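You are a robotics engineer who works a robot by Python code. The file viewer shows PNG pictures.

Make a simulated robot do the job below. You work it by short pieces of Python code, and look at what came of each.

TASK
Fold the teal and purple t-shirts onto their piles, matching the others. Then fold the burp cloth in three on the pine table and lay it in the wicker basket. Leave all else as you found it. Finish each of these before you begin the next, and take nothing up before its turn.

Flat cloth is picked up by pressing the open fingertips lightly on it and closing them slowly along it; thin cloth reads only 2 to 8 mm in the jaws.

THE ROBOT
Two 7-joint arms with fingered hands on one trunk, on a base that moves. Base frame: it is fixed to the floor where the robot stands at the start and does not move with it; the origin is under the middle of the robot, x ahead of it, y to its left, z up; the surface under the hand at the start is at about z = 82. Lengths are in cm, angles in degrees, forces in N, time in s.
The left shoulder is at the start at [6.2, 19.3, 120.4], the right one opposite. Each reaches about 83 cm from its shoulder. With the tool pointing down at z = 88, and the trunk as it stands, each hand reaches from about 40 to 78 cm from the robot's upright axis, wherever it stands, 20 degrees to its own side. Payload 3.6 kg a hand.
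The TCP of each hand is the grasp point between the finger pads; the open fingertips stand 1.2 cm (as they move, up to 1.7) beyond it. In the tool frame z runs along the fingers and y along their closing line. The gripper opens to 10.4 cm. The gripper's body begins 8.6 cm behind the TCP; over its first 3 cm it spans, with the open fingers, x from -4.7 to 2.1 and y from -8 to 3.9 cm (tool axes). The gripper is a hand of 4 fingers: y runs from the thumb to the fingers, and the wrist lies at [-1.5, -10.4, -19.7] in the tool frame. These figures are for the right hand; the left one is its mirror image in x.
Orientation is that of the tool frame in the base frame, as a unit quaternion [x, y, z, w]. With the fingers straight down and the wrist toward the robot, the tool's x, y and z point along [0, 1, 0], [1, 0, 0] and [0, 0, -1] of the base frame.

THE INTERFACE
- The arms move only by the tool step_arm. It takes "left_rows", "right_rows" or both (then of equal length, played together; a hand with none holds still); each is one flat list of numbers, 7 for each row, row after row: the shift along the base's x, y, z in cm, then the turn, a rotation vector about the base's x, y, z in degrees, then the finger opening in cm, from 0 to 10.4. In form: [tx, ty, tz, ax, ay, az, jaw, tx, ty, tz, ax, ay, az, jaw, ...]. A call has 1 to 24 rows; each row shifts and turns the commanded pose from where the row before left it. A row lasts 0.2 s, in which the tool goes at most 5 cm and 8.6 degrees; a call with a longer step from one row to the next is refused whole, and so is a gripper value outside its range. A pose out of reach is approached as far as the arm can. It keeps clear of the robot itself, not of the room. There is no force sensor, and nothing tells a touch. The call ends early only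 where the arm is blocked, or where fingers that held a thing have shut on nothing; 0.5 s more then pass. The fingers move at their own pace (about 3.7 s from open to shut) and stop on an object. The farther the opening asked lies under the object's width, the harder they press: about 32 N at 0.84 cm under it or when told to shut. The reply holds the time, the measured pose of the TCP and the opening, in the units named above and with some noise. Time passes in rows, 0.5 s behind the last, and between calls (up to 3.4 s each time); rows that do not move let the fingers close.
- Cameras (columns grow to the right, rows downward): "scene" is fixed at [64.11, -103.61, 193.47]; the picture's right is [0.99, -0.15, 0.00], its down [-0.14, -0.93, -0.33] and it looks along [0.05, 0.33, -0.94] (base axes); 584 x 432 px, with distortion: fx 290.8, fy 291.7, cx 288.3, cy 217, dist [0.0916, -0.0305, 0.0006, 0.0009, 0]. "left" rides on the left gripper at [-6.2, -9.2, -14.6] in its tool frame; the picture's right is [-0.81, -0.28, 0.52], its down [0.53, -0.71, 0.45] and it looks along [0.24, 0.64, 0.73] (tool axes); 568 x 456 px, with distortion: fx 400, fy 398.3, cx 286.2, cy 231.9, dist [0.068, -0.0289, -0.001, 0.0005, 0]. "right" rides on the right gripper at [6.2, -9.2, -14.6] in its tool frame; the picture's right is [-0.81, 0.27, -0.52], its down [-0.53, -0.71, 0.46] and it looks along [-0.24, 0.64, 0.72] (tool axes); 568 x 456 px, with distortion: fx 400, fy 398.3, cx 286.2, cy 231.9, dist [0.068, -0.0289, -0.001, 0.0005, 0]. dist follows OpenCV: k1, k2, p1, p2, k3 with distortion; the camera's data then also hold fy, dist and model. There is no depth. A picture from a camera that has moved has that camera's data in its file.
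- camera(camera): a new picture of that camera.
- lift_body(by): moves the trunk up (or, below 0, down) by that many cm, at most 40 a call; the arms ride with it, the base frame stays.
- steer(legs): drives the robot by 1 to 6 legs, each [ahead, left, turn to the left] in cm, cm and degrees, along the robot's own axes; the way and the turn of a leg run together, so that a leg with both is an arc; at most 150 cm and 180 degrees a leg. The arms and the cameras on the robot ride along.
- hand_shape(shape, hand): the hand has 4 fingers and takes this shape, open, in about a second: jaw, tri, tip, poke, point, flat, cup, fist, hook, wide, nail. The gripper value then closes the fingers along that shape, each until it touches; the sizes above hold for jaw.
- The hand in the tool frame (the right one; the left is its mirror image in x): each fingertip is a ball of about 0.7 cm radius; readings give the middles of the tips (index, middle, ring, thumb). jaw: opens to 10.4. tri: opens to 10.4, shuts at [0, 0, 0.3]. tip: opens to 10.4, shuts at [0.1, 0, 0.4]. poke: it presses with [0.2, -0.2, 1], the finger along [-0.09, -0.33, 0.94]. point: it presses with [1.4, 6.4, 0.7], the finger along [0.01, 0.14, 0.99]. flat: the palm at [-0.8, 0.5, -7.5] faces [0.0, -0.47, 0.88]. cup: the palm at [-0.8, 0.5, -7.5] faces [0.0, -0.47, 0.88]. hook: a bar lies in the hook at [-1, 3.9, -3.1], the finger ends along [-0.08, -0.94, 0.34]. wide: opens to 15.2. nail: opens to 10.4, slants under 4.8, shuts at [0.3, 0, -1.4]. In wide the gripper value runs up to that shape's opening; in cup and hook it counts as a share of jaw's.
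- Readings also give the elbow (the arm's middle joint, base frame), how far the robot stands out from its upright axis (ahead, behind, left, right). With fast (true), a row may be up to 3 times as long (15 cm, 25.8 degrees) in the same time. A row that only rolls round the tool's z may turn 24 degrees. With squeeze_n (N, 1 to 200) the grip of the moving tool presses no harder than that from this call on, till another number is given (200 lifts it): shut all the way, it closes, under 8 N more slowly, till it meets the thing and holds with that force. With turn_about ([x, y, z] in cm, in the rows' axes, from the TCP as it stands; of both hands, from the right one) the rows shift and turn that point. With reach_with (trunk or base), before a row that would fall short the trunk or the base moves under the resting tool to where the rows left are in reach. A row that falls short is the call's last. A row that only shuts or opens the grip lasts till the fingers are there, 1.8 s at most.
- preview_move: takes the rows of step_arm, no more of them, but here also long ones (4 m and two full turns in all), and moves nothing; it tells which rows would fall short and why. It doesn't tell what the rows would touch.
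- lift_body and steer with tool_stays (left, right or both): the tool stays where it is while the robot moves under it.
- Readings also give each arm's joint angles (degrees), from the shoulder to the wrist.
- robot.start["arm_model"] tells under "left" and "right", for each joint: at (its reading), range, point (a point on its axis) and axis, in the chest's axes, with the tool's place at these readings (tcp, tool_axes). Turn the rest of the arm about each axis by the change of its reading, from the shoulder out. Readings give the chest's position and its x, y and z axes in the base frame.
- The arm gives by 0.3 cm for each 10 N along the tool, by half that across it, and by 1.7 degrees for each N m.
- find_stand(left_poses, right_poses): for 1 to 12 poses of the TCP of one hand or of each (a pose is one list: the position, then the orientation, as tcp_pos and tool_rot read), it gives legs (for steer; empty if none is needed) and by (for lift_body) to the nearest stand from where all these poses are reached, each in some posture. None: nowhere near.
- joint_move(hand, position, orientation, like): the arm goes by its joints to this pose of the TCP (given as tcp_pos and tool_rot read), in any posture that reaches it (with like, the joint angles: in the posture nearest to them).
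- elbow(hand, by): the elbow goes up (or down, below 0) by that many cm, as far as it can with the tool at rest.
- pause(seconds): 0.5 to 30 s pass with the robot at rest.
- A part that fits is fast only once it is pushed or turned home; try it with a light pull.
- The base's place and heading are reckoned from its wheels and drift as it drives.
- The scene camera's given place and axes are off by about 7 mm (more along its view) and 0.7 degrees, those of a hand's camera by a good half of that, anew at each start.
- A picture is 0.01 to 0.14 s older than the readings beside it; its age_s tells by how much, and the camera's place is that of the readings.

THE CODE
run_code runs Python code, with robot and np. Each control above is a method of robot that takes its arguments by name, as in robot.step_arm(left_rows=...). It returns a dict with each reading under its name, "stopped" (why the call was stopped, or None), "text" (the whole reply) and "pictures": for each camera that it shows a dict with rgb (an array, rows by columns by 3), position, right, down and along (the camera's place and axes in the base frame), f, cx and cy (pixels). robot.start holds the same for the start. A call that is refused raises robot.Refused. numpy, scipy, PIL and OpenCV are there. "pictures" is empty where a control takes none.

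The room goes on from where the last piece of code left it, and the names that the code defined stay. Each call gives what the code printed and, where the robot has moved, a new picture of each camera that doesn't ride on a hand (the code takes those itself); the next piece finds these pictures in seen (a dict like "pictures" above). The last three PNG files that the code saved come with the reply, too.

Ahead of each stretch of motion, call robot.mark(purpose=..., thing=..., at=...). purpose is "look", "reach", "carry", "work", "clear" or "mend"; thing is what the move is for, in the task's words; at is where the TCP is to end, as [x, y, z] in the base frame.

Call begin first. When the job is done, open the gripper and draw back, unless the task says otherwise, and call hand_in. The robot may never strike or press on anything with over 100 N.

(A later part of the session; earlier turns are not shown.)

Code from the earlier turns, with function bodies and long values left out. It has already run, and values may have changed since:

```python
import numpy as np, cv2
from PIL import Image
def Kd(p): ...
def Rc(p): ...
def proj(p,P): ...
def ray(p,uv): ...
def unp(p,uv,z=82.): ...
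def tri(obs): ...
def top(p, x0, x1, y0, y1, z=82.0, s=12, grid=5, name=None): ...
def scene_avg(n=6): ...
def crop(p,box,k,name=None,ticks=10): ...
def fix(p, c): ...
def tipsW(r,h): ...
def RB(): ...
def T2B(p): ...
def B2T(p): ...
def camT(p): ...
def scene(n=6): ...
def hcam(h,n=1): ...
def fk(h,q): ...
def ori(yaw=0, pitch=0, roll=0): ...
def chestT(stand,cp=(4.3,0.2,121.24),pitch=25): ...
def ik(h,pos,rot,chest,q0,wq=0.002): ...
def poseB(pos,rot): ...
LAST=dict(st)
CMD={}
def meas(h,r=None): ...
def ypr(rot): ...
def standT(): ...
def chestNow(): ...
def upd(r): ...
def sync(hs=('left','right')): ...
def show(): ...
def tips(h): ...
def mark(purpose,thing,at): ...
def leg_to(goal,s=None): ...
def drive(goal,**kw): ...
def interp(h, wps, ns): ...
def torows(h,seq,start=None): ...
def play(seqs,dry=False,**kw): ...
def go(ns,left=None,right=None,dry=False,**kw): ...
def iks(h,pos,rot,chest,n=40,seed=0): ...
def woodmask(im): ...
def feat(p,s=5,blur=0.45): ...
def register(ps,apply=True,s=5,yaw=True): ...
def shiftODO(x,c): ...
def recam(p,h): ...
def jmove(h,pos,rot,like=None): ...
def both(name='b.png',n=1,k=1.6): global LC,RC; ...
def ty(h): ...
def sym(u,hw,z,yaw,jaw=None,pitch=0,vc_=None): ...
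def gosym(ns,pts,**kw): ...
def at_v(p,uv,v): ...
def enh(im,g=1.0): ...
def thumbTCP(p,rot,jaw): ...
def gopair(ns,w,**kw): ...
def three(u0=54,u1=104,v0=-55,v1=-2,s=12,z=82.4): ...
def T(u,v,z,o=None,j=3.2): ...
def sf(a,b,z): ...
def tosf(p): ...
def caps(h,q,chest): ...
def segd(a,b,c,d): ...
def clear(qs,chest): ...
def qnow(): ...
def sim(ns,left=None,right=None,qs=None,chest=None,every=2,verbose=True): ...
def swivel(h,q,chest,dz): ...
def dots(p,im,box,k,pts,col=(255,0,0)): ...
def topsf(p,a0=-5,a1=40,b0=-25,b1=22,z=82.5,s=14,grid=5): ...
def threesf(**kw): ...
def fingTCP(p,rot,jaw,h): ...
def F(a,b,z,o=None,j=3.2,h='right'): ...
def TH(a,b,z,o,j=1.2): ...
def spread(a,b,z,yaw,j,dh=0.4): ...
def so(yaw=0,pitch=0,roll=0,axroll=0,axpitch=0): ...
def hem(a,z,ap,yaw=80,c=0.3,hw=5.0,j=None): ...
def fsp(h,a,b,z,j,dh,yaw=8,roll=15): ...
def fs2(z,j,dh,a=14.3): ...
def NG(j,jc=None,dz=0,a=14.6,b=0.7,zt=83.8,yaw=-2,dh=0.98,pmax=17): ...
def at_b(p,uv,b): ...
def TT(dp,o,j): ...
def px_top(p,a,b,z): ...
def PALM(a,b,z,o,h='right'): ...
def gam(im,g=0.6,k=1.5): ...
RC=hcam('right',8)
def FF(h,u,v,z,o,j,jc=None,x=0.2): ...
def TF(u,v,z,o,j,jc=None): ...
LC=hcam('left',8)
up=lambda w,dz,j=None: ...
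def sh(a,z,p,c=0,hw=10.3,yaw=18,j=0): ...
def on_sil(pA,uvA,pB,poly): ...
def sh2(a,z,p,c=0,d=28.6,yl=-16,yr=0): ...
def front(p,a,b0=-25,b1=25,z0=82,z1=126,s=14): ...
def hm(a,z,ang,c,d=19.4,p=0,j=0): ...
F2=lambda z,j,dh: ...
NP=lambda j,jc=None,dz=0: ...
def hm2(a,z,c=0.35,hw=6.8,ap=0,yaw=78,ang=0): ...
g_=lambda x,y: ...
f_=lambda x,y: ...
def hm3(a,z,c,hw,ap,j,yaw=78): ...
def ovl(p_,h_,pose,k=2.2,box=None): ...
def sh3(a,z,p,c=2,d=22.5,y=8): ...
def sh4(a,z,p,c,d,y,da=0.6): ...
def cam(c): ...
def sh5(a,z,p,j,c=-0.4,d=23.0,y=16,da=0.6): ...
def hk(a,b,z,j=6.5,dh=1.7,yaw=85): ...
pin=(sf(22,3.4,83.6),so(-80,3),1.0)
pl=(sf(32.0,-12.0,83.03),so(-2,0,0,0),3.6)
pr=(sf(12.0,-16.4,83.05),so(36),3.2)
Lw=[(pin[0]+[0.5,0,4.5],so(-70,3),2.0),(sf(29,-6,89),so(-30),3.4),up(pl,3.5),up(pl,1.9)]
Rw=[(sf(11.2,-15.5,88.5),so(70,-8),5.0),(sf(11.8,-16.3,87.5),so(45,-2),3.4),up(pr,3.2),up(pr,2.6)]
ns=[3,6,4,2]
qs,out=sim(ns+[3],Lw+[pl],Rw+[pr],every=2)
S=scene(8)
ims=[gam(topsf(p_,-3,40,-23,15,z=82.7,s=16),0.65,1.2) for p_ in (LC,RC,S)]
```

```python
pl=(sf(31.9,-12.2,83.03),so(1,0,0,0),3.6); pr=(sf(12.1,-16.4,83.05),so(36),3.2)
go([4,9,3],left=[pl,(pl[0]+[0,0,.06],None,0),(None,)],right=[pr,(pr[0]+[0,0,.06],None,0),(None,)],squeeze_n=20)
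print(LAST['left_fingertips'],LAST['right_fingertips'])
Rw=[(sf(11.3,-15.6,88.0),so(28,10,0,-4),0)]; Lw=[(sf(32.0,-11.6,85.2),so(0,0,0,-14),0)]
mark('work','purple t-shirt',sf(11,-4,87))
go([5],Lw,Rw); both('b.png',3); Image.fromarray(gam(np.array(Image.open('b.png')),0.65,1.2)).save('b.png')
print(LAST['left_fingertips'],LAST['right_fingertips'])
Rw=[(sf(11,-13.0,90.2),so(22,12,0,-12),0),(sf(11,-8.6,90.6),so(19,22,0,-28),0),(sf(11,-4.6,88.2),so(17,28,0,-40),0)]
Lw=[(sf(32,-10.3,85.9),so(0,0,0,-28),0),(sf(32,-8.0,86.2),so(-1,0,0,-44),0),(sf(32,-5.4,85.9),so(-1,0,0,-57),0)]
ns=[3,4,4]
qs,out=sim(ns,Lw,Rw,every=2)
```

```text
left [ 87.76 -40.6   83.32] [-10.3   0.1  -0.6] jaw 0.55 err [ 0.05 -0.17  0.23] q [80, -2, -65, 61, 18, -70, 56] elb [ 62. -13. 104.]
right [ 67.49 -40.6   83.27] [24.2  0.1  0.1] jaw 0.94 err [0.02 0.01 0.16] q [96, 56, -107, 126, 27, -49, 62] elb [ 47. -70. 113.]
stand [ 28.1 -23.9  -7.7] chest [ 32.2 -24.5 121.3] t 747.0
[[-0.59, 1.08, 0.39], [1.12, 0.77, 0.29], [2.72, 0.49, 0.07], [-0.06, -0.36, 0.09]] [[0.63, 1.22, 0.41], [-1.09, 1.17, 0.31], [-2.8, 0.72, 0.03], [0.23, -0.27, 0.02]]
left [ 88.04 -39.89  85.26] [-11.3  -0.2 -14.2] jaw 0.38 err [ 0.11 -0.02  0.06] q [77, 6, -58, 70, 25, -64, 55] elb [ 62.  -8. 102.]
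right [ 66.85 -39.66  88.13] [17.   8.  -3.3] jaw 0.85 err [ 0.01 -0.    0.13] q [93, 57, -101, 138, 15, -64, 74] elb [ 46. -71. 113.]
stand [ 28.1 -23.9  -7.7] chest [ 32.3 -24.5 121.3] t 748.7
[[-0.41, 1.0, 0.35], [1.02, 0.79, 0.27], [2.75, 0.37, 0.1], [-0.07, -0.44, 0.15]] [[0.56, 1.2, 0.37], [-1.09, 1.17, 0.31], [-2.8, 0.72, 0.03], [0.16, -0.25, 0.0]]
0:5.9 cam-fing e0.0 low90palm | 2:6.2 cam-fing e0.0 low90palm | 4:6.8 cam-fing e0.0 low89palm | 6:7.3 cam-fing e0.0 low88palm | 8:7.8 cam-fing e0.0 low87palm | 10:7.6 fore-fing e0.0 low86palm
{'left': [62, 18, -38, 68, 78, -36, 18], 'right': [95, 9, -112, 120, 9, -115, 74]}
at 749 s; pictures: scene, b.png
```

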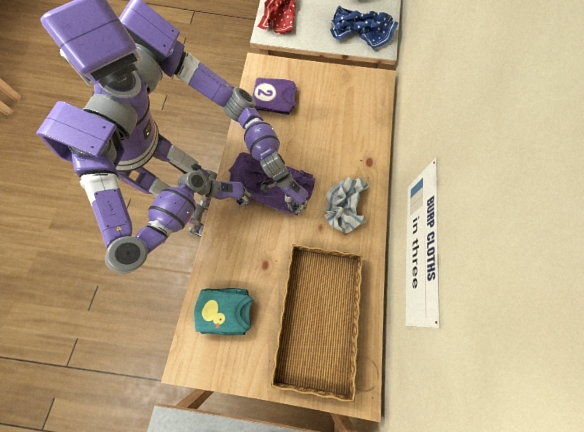

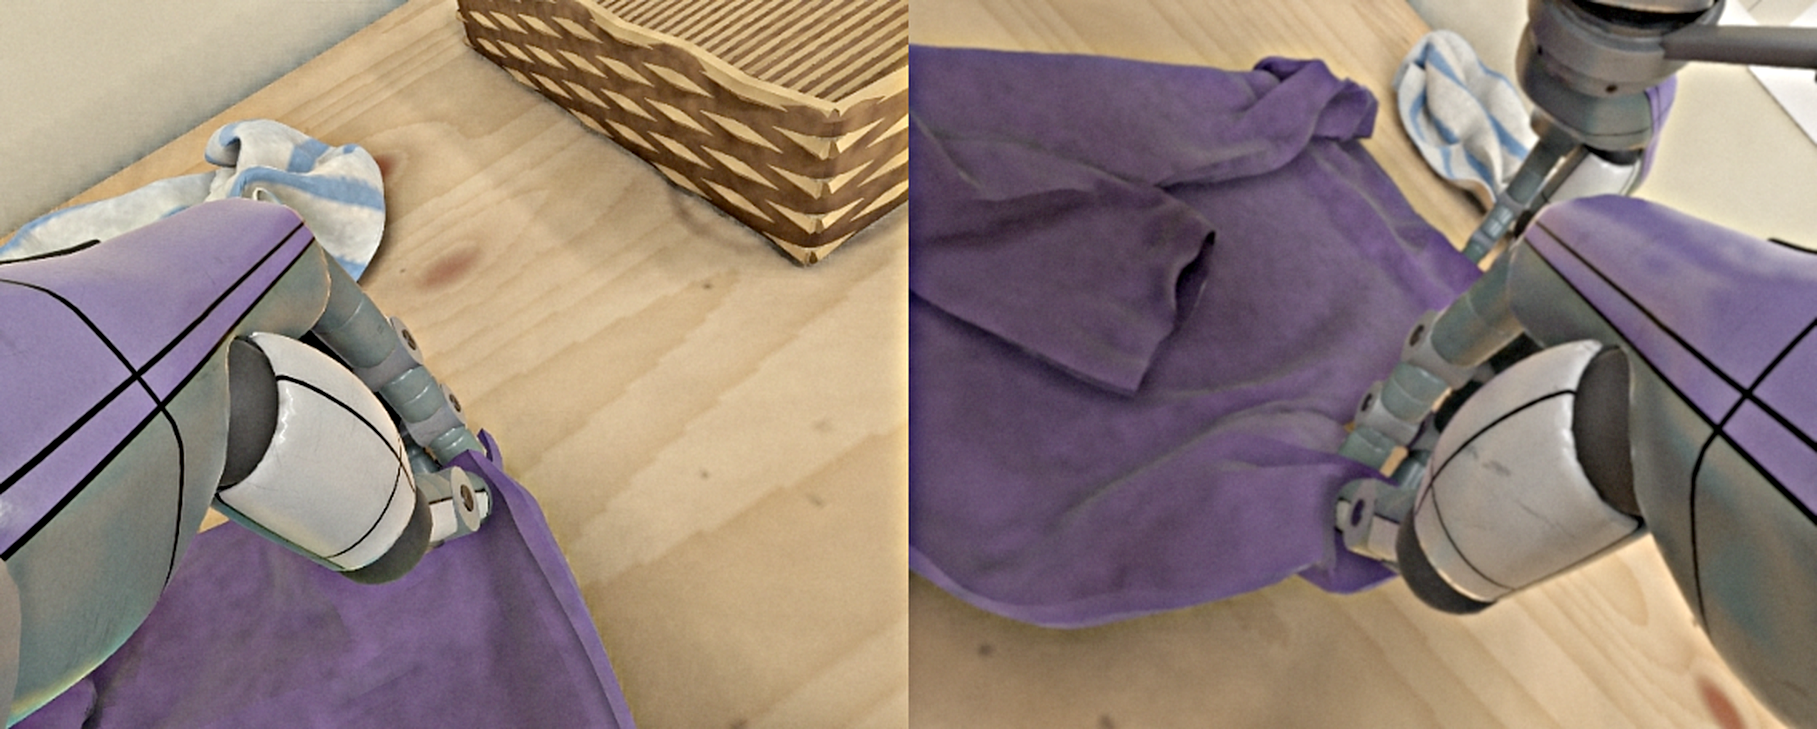

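```python
Rw=[(sf(11,-13.0,90.2),so(23,12,0,-11),0),(sf(11,-8.6,90.6),so(21,22,0,-25),0),(sf(11,-4.4,88.2),so(20,30,0,-36),0)]
ns=[3,4,4]
qs,out=sim(ns,Lw,Rw,every=2); r=go(ns,Lw,Rw,dry=True)
assert max(o_[4] for o_ in out)<0.1 and 'every row' in r['text']
go(ns,Lw,Rw); both('b.png',3); Image.fromarray(gam(np.array(Image.open('b.png')),0.65,1.2)).save('b.png')
S=scene(8)
ims=[gam(topsf(p_,-3,40,-23,15,z=82.9,s=16),0.65,1.2) for p_ in (LC,RC,S)]
Image.fromarray(np.hstack(ims)).save('t.png')
```

```text
0:5.9 cam-fing e0.0 low90palm | 2:6.2 cam-fing e0.0 low90palm | 4:6.8 cam-fing e0.0 low89palm | 6:7.3 cam-fing e0.0 low88palm | 8:8.0 cam-fing e0.0 low87palm | 10:8.0 fore-fing e0.0 low86palm
{'left': [62, 18, -38, 68, 78, -36, 18], 'right': [93, 13, -111, 124, 4, -110, 73]}
left rows 11 max step 0.69 4.7
right rows 11 max step 1.38 3.5
every row is in reach
left fingertips at the last pose, as now bent (base frame): [[76.6, -59.3, 86.1], [76.8, -58.5, 85.0], [77.1, -57.3, 83.6], [75.6, -58.3, 86.0]]
right fingertips at the last pose, as now bent (base frame): [[59.3, -46.9, 87.9], [59.1, -48.3, 88.9], [58.5, -49.6, 90.0], [57.7, -47.2, 88.2]]
left [ 89.22 -33.83  85.93] [-12.2   0.4 -57.2] jaw 0.36 err [ 0.06 -0.04  0.03] q [63, 20, -41, 68, 81, -35, 19] elb [58.  0. 98.]
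right [ 68.83 -28.63  88.3 ] [ 21.4  13.3 -34.2] jaw 0.83 err [ 0.05 -0.    0.1 ] q [94, 13, -111, 124, 5, -110, 73] elb [ 59. -52. 108.]
stand [ 28.1 -23.9  -7.7] chest [ 32.3 -24.5 121.2] t 751.5
at 752 s; pictures: scene, b.png, t.png
```

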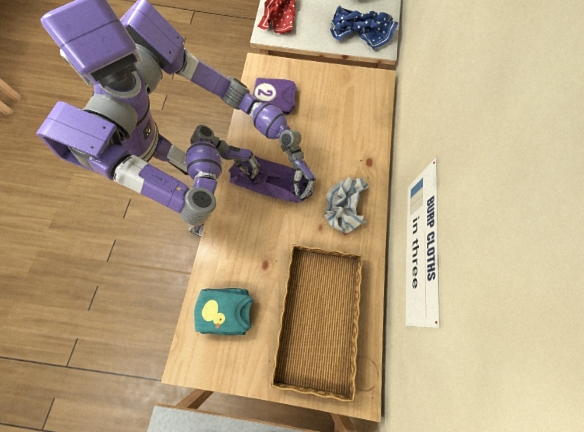

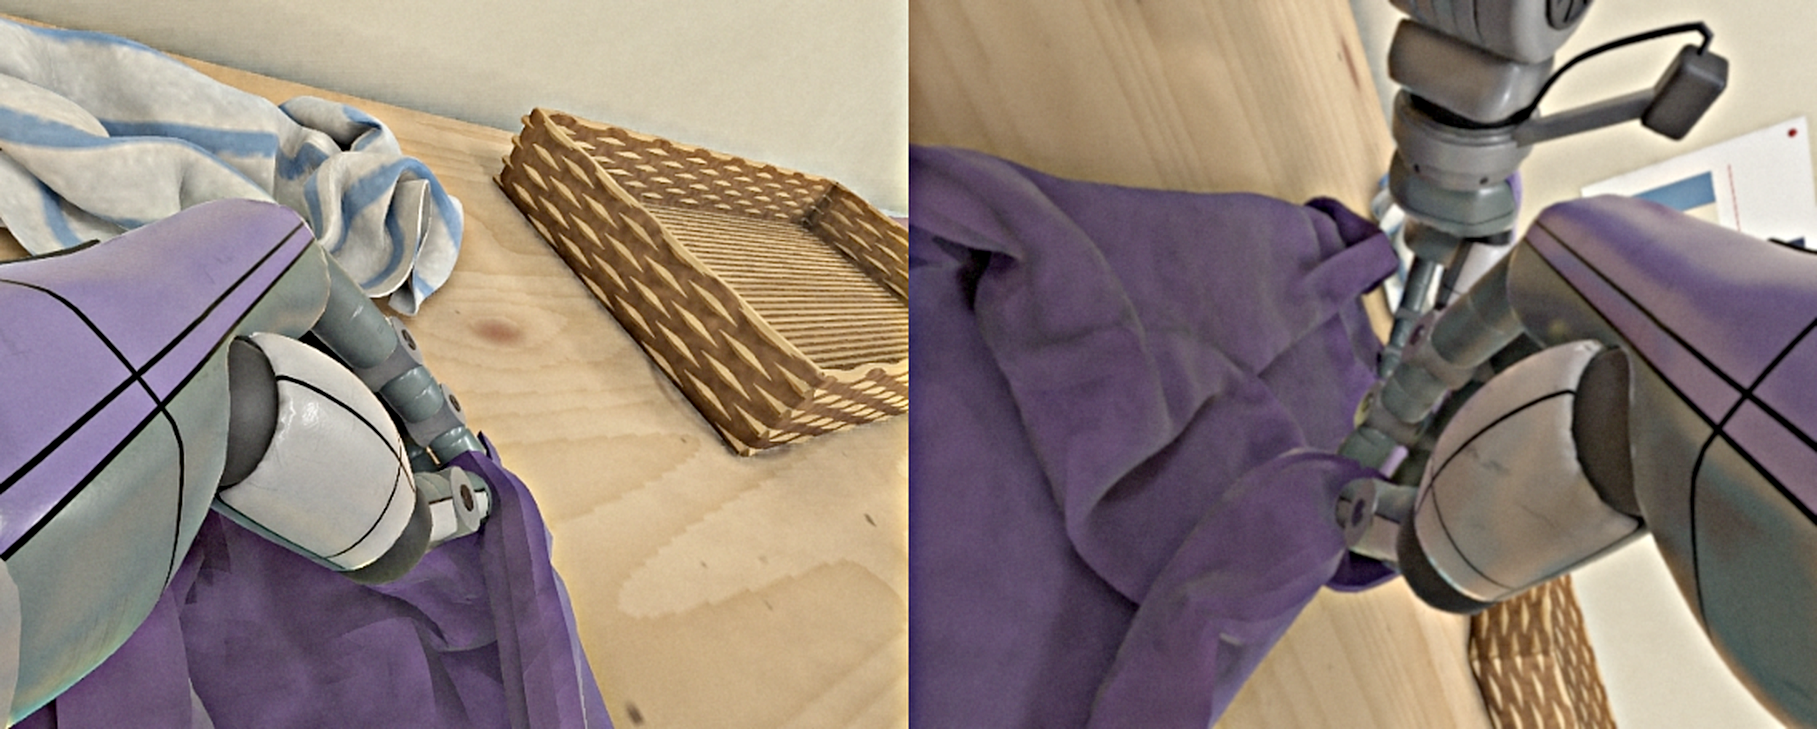

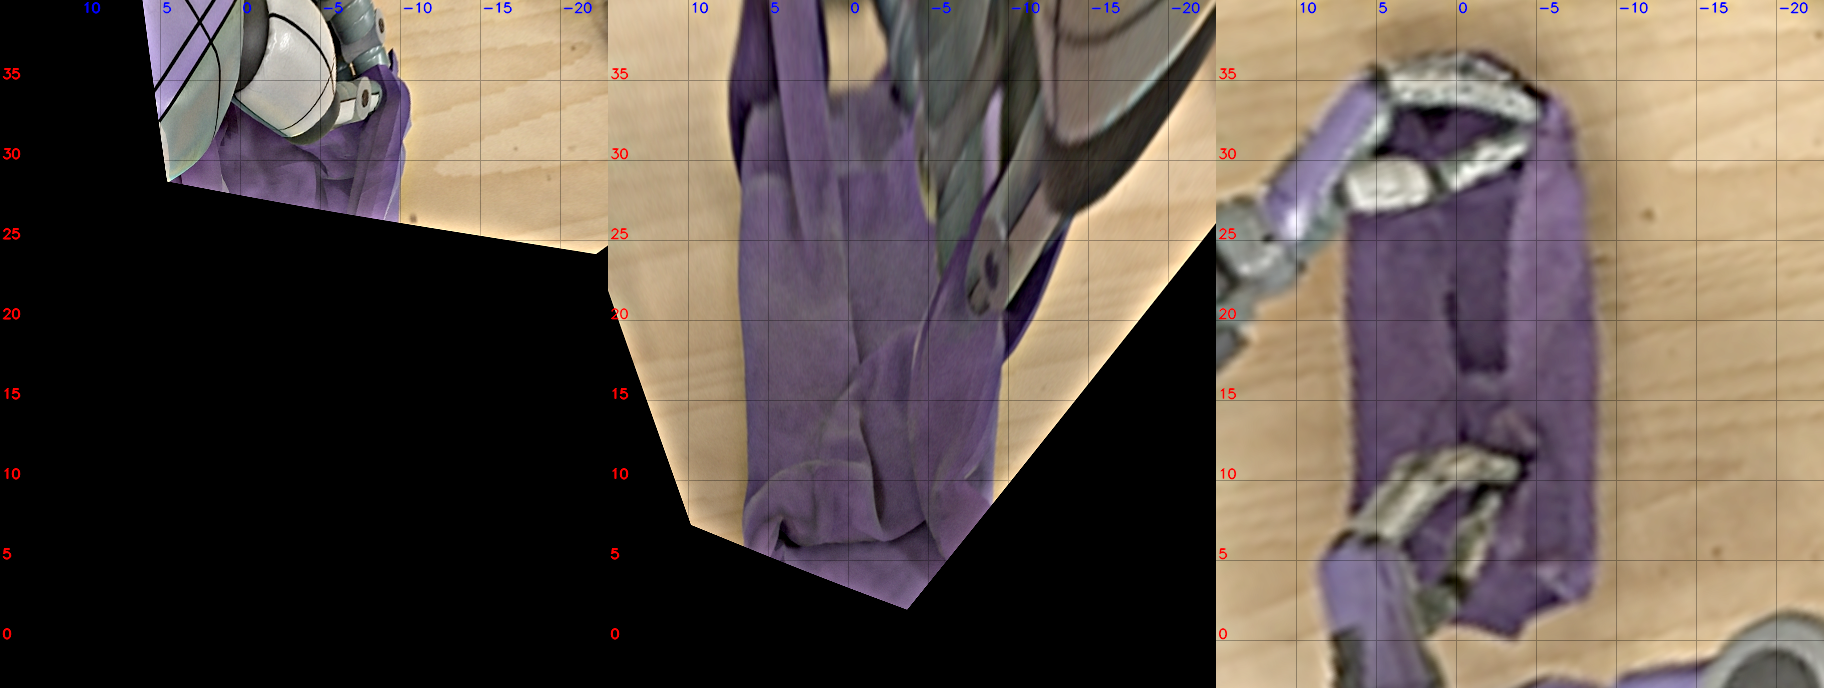

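```python
Rw=[(sf(11,-2.6,87.3),so(20,30,0,-36),0),(sf(11,-2.2,87.2),None,3.0),(sf(11,-0.4,90.5),so(22,24,0,-26),3.0),(sf(13,-8,94),so(40,8,0,-5),3.0),(sf(15,-15,93),so(60,0,0,0),3.0)]
Lw=[(sf(32,-3.7,85.5),so(-1,0,0,-59),0),(sf(32,-3.5,85.5),None,3.0),(sf(32,-0.8,88.6),so(-1,0,0,-50),3.0),(sf(27,7,93),so(-25,0,0,-15),3.0),(sf(22,13,93),so(-55,0,0,0),3.0)]
ns=[3,5,3,6,5]
qs,out=sim(ns,Lw,Rw,every=2); r=go(ns,Lw,Rw,dry=True)
assert max(o_[4] for o_ in out)<0.2 and min(o_[1] for o_ in out)>1 and 'every row' in r['text']
mark('clear','purple t-shirt',Rw[-1][0])
go(ns,Lw,Rw); both('b.png',3); Image.fromarray(gam(np.array(Image.open('b.png')),0.65,1.2)).save('b.png')
S=scene(8)
ims=[gam(topsf(p_,-3,40,-19,17,z=83.2,s=16),0.65,1.2) for p_ in (LC,RC,S)]
Image.fromarray(np.hstack(ims)).save('t.png')
```

```text
1:7.9 fore-fing e0.0 low85palm | 3:7.7 fore-fing e0.0 low85palm | 5:7.6 fore-fing e0.0 low85palm | 7:7.5 fore-fing e0.0 low85palm | 9:8.0 fore-fing e0.0 low88palm | 11:8.1 cam-fing e0.0 low91palm | 13:8.3 cam-fing e0.0 low95palm | 15:10.7 cam-fing e0.0 low97palm | 17:15.0 cam-fing e0.0 low98palm | 19:18.1 fing-fing e0.0 low98palm | 21:20.3 fing-fing e0.0 low98palm
{'left': [76, 50, -49, 97, 81, -68, -25], 'right': [102, 58, -89, 121, 72, -48, 11]}
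left rows 22 max step 1.89 7.0
right rows 22 max step 1.8 4.3
every row is in reach
left fingertips at the last pose, as now bent (base frame): [[75.8, -38.5, 92.7], [77.2, -38.1, 92.8], [78.9, -37.5, 93.0], [75.9, -37.0, 93.0]]
right fingertips at the last pose, as now bent (base frame): [[57.2, -57.4, 92.7], [58.0, -58.9, 92.8], [58.5, -60.5, 93.1], [56.1, -58.6, 93.1]]
left [ 83.1  -13.77  93.05] [-66.1  -0.1  -0.5] jaw 2.73 err [ 0.07 -0.01  0.05] q [78, 50, -52, 96, 83, -66, -24] elb [ 58.  14. 109.]
right [ 70.7  -39.81  93.11] [48.5 -0.4  0.2] jaw 2.87 err [0.11 0.   0.11] q [103, 57, -91, 121, 73, -48, 11] elb [ 47. -71. 116.]
stand [ 28.1 -23.9  -7.7] chest [ 32.3 -24.5 121.3] t 757.4
at 757 s; pictures: scene, b.png, t.png
```

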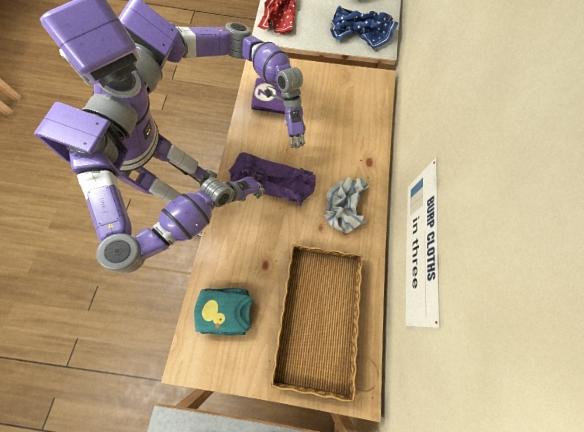

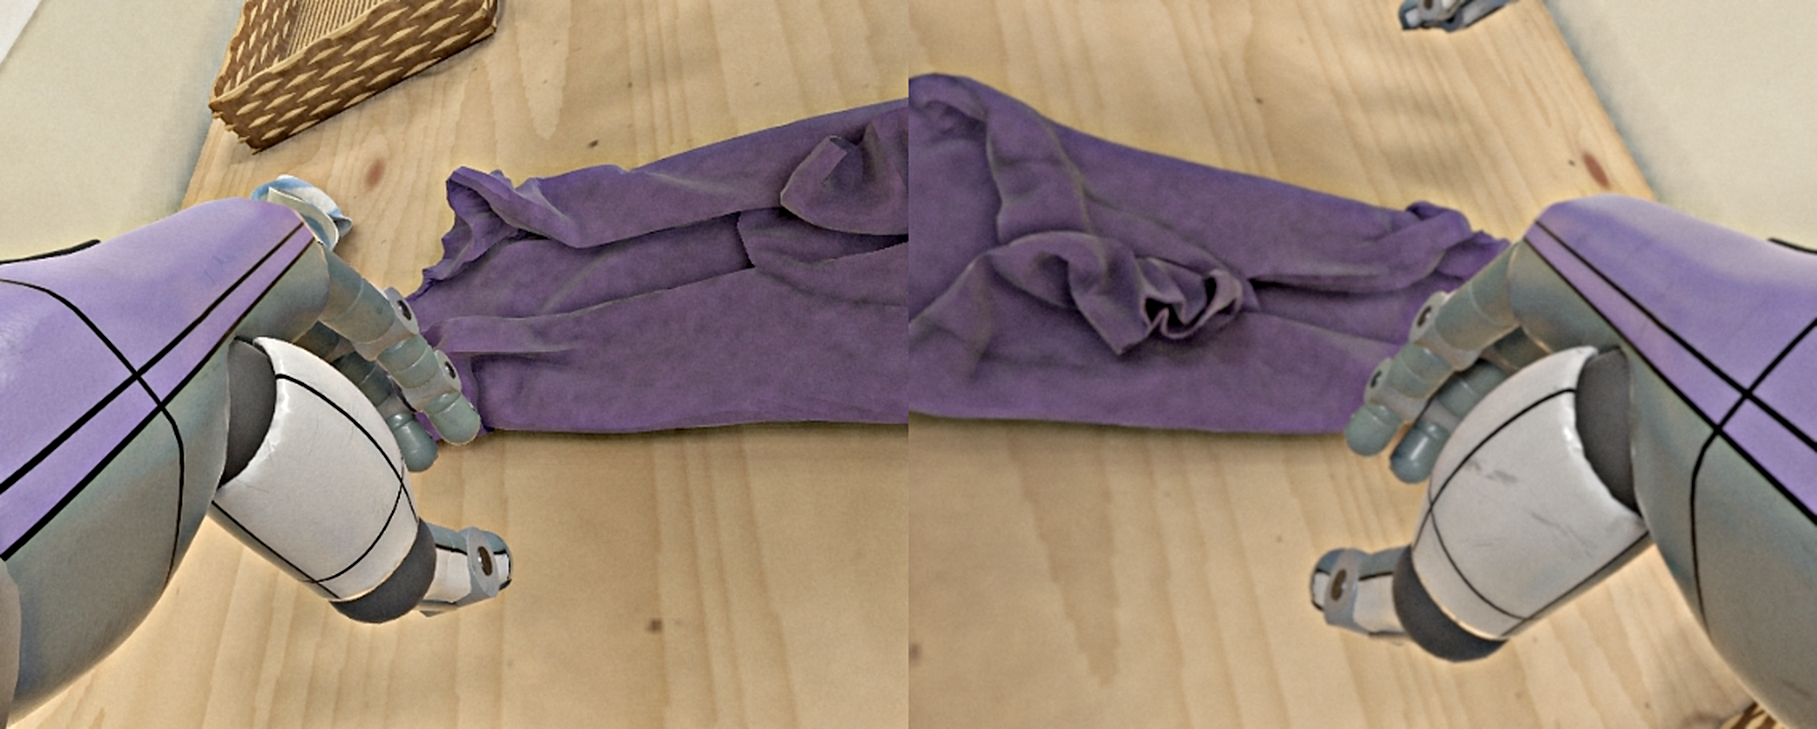

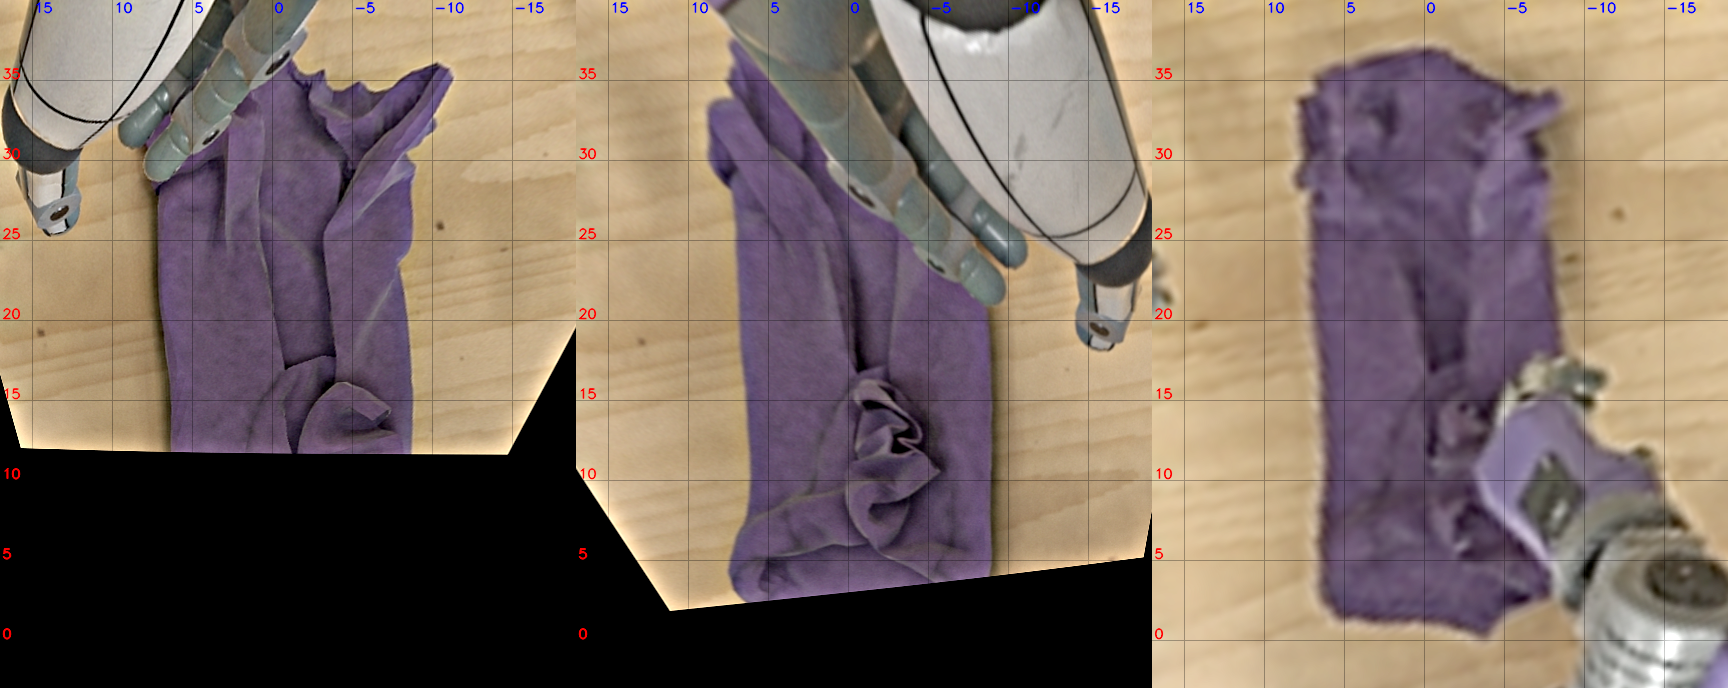

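```python
Image.fromarray(np.hstack([gam(crop(LC,(260,70,568,230),3.2),0.6,1.4),gam(crop(RC,(20,100,328,260),3.2),0.6,1.4)])).save('c.png')
for nm,l_,r_ in [('cuff far',(835,137),(1222,325)),('cuff mid',(872,122),(1165,315)),('armpit',(783,203),(1250,300))]:
    X,e=tri([(LC,g_(*l_)),(RC,f_(*r_))]); print(nm,tosf(X),round(X[2],1),e)
pS=lambda a_,b_,z_=83.2: proj(S,sf(a_,b_,z_))[0]
X,e=tri([(LC,g_(450,175)),(S,pS(34,-8.3))]); print('Rcorner',tosf(X),round(X[2],1),e)
for z_ in (84.5,85.5,86.5): print(z_,[tosf(unp(RC,np.array([f_(*p_)]),z_)[0]).tolist() for p_ in((1120,353),(1180,338),(1225,322),(1240,285))])
```

```text
cuff far [14.1 -5. ] 85.5 [array([-2.2, -0.2]), array([-1.9, -0.3])]
cuff mid [12.3 -5.1] 85.6 [array([9.3, 0. ]), array([7.7, 1.3])]
armpit [15.9 -2.9] 84.6 [array([-2.1, -0.3]), array([-1.8, -0.2])]
Rcorner [34.2 -8.9] 84.8 [array([ 0.6, -0.3]), array([ 0.2, -0. ])]
84.5 [[10.3, -6.4], [12.7, -5.4], [14.8, -4.2], [15.7, -2.0]]
85.5 [[10.1, -7.0], [12.4, -6.0], [14.4, -4.9], [15.2, -2.8]]
86.5 [[9.9, -7.6], [12.1, -6.6], [13.9, -5.6], [14.8, -3.6]]
at 757 s; pictures: c.png
```

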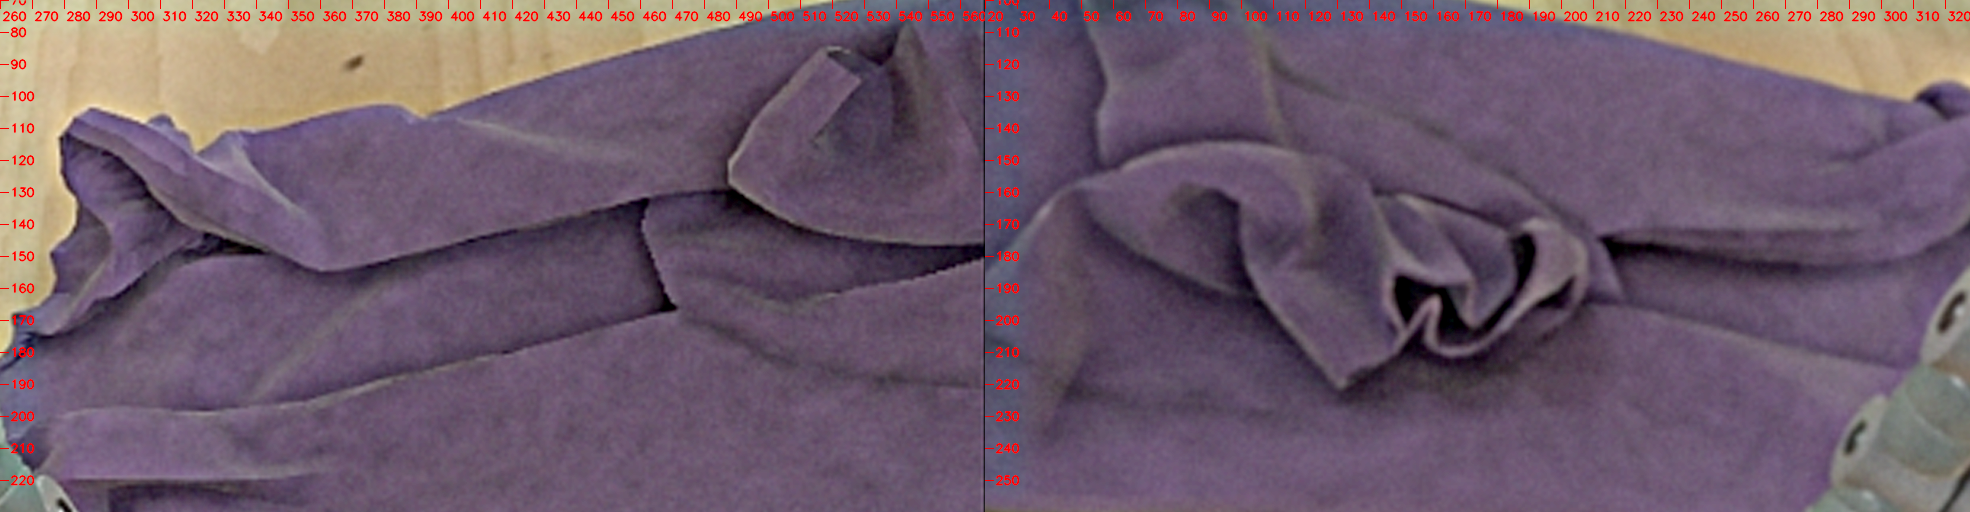

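```python
def hkl(a,b,z,j=6.5,dh=1.7,yaw=80): return fsp('left',a,b,z,j,dh,yaw=yaw,roll=0)
pin=(sf(22.3,-5.9,83.65),so(80,3),1.0)
Lw=[hkl(14,0,92,j=5.5,yaw=70),hkl(12,-8.0,87.6),hkl(12,-8.1,84.85)]
Rw=[(pin[0]+[-1,-4,6.5],so(72,2),1.5),up(pin,2.5),pin]
ns=[6,5,3]
qs,out=sim(ns,Lw,Rw,every=2)
assert max(o_[4] for o_ in out)<0.3 and min(o_[1] for o_ in out)>1
mark('work','purple t-shirt',hkl(11.5,4.5,84.6)[0])
go(ns,Lw,Rw); both('b.png',3); Image.fromarray(gam(np.array(Image.open('b.png')),0.65,1.2)).save('b.png')
for h_ in CMD: print([np.r_[tosf(t),round(t[2],1)].tolist() for t in tips(h_)])
```

```text
1:13.1 fing-fing e0.0 low98palm | 3:8.6 fing-fing e0.0 low97palm | 5:6.4 fing-fing e0.0 low96palm | 7:4.8 fing-palm e0.0 low94palm | 9:3.4 fing-cam e0.0 low92palm | 11:3.1 fing-cam e0.0 low91palm | 13:3.1 fing-cam e0.0 low89palm
{'left': [78, 31, -70, 110, 66, -75, -14], 'right': [92, 32, -89, 84, 94, -42, -35]}
left [ 68.13 -28.69  86.06] [-91.1 -12.6  -0.2] jaw 6.49 err [ 0.1  -0.02 -0.01] q [78, 31, -70, 109, 66, -75, -13] elb [ 62.   5. 104.]
right [ 79.63 -32.32  83.77] [68.2  2.6  0.1] jaw 1.04 err [0.07 0.02 0.12] q [94, 32, -91, 84, 96, -41, -34] elb [ 55. -61. 111.]
stand [ 28.1 -23.9  -7.7] chest [ 32.3 -24.5 121.3] t 760.7
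[[10.4, -8.5, 84.8], [12.1, -8.0, 84.8], [13.8, -7.9, 85.2], [9.6, -0.7, 86.7]]
[[22.0, -4.5, 83.4], [23.7, -4.8, 83.4], [25.4, -5.1, 83.8], [22.1, -7.1, 83.5]]
at 761 s; pictures: scene, b.png
```

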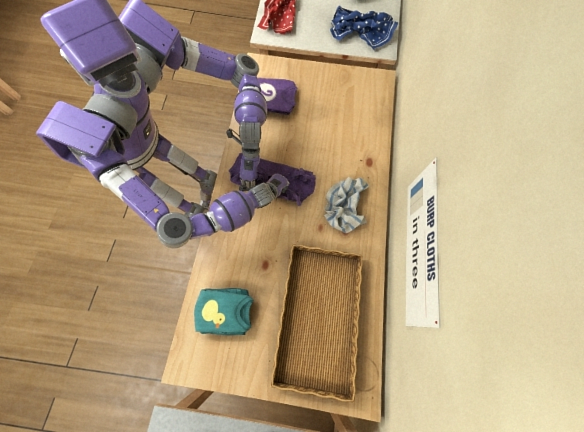

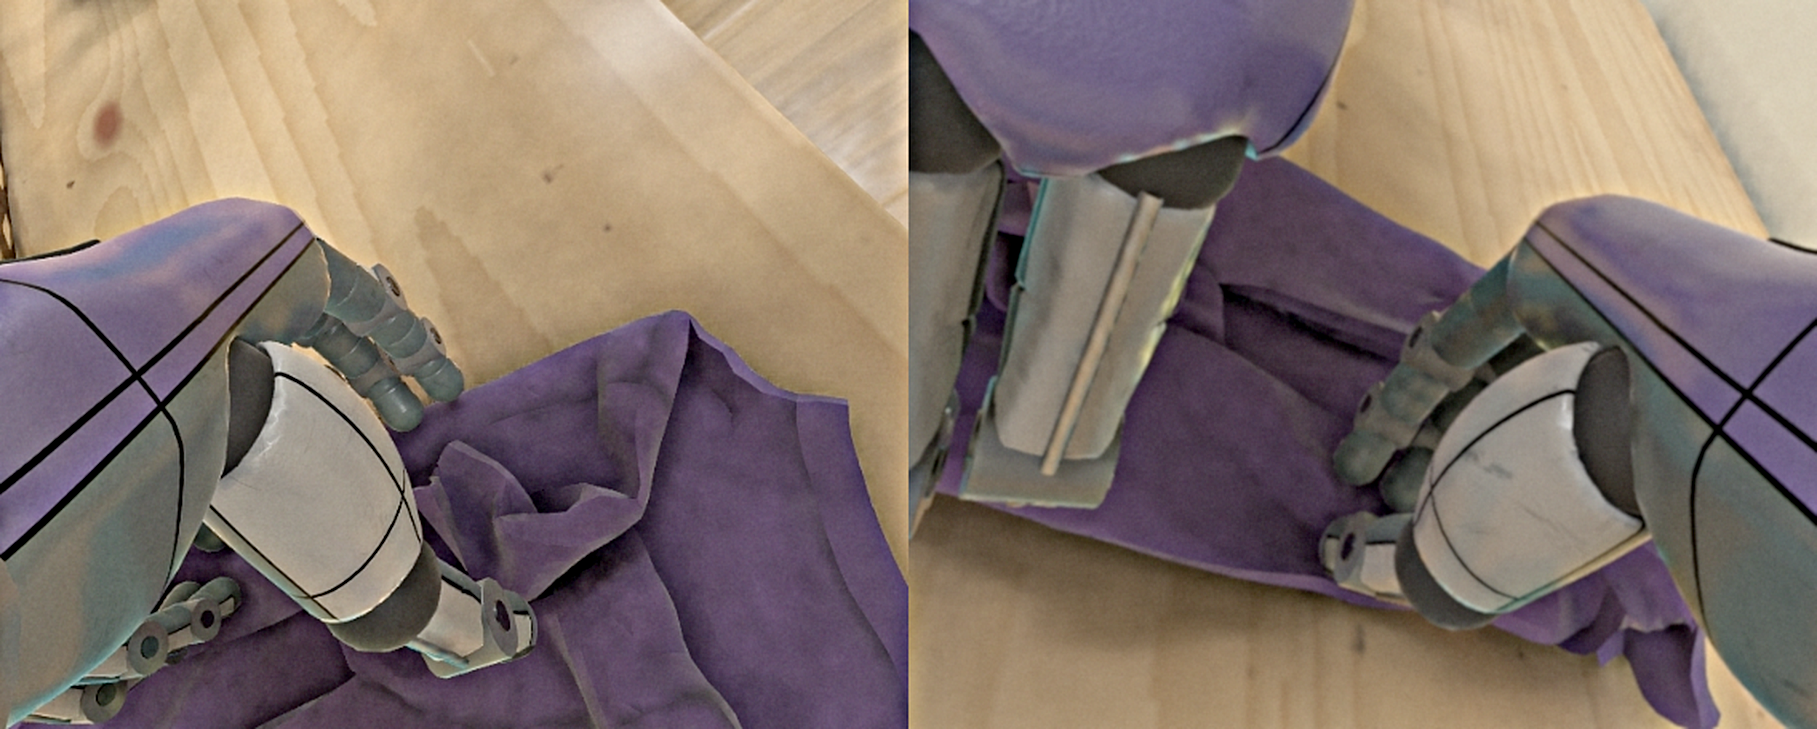

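```python
Lw=[hkl(12,-6.5,84.65),hkl(11.8,-2,84.75),hkl(11.3,4.2,84.5),hkl(11.3,6.5,88.5)]
ns=[2,4,5,4]
qs,out=sim(ns,left=Lw,every=3)
assert max(o_[4] for o_ in out)<0.3 and min(o_[1] for o_ in out)>1
go(ns,left=Lw)
Lw=[(sf(24,11,90),so(-72,0),4.2)]; Rw=[(sf(23.5,-10,89.5),so(72,2),4.0)]
Rw=[up(pin,3.5),Rw[0]]; Lw=[(sf(15,10.5,90.3),so(-78,-8),5.6),Lw[0]]
ns=[3,5]
qs,out=sim(ns,Lw,Rw,every=3)
assert max(o_[4] for o_ in out)<0.3 and min(o_[1] for o_ in out)>1
mark('reach','purple t-shirt',sf(34,-7,83.4))
go(ns,Lw,Rw); both('b.png',3); Image.fromarray(gam(np.array(Image.open('b.png')),0.65,1.2)).save('b.png')
S=scene(12)
ims=[gam(topsf(p_,-3,40,-19,17,z=83.2,s=16),0.65,1.2) for p_ in (LC,RC,S)]
Image.fromarray(np.hstack(ims)).save('t.png')
```

```text
2:4.8 fing-palm e0.0 low92palm | 5:6.1 fing-palm e0.0 low92palm | 8:8.0 fing-fing e0.0 low91palm | 11:9.6 fing-fing e0.0 low92palm | 14:11.2 fing-fing e0.0 low95palm
{'left': [78, 55, -62, 117, 82, -74, -30], 'right': [94, 32, -91, 84, 96, -41, -34]}
left [ 70.32 -14.28  89.77] [-91.1 -12.6  -0.1] jaw 6.53 err [ 0.07 -0.06  0.05] q [78, 55, -62, 117, 82, -74, -29] elb [ 56.  16. 110.]
right [ 79.62 -32.33  83.77] [68.2  2.6  0.1] jaw 1.04 err [0.06 0.02 0.12] q [94, 32, -91, 84, 96, -41, -34] elb [ 55. -61. 111.]
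stand [ 28.1 -23.9  -7.7] chest [ 32.3 -24.5 121.3] t 764.3
1:8.7 fing-fing e0.0 low92palm | 4:7.8 fing-fing e0.0 low94palm | 7:11.5 fing-fing e0.0 low95palm
{'left': [82, 42, -57, 81, 92, -70, -49], 'right': [101, 40, -91, 92, 93, -44, -23]}
left [ 84.78 -16.21  90.03] [-83.6  -0.3  -0.5] jaw 4.19 err [ 0.19 -0.08  0.03] q [83, 42, -57, 80, 92, -70, -49] elb [ 61.  10. 108.]
right [ 80.07 -36.57  89.66] [60.6  1.8  0.4] jaw 3.87 err [0.15 0.04 0.16] q [101, 40, -91, 92, 94, -44, -23] elb [ 54. -65. 114.]
stand [ 28.1 -23.9  -7.7] chest [ 32.3 -24.5 121.2] t 766.3
at 766 s; pictures: scene, b.png, t.png
```

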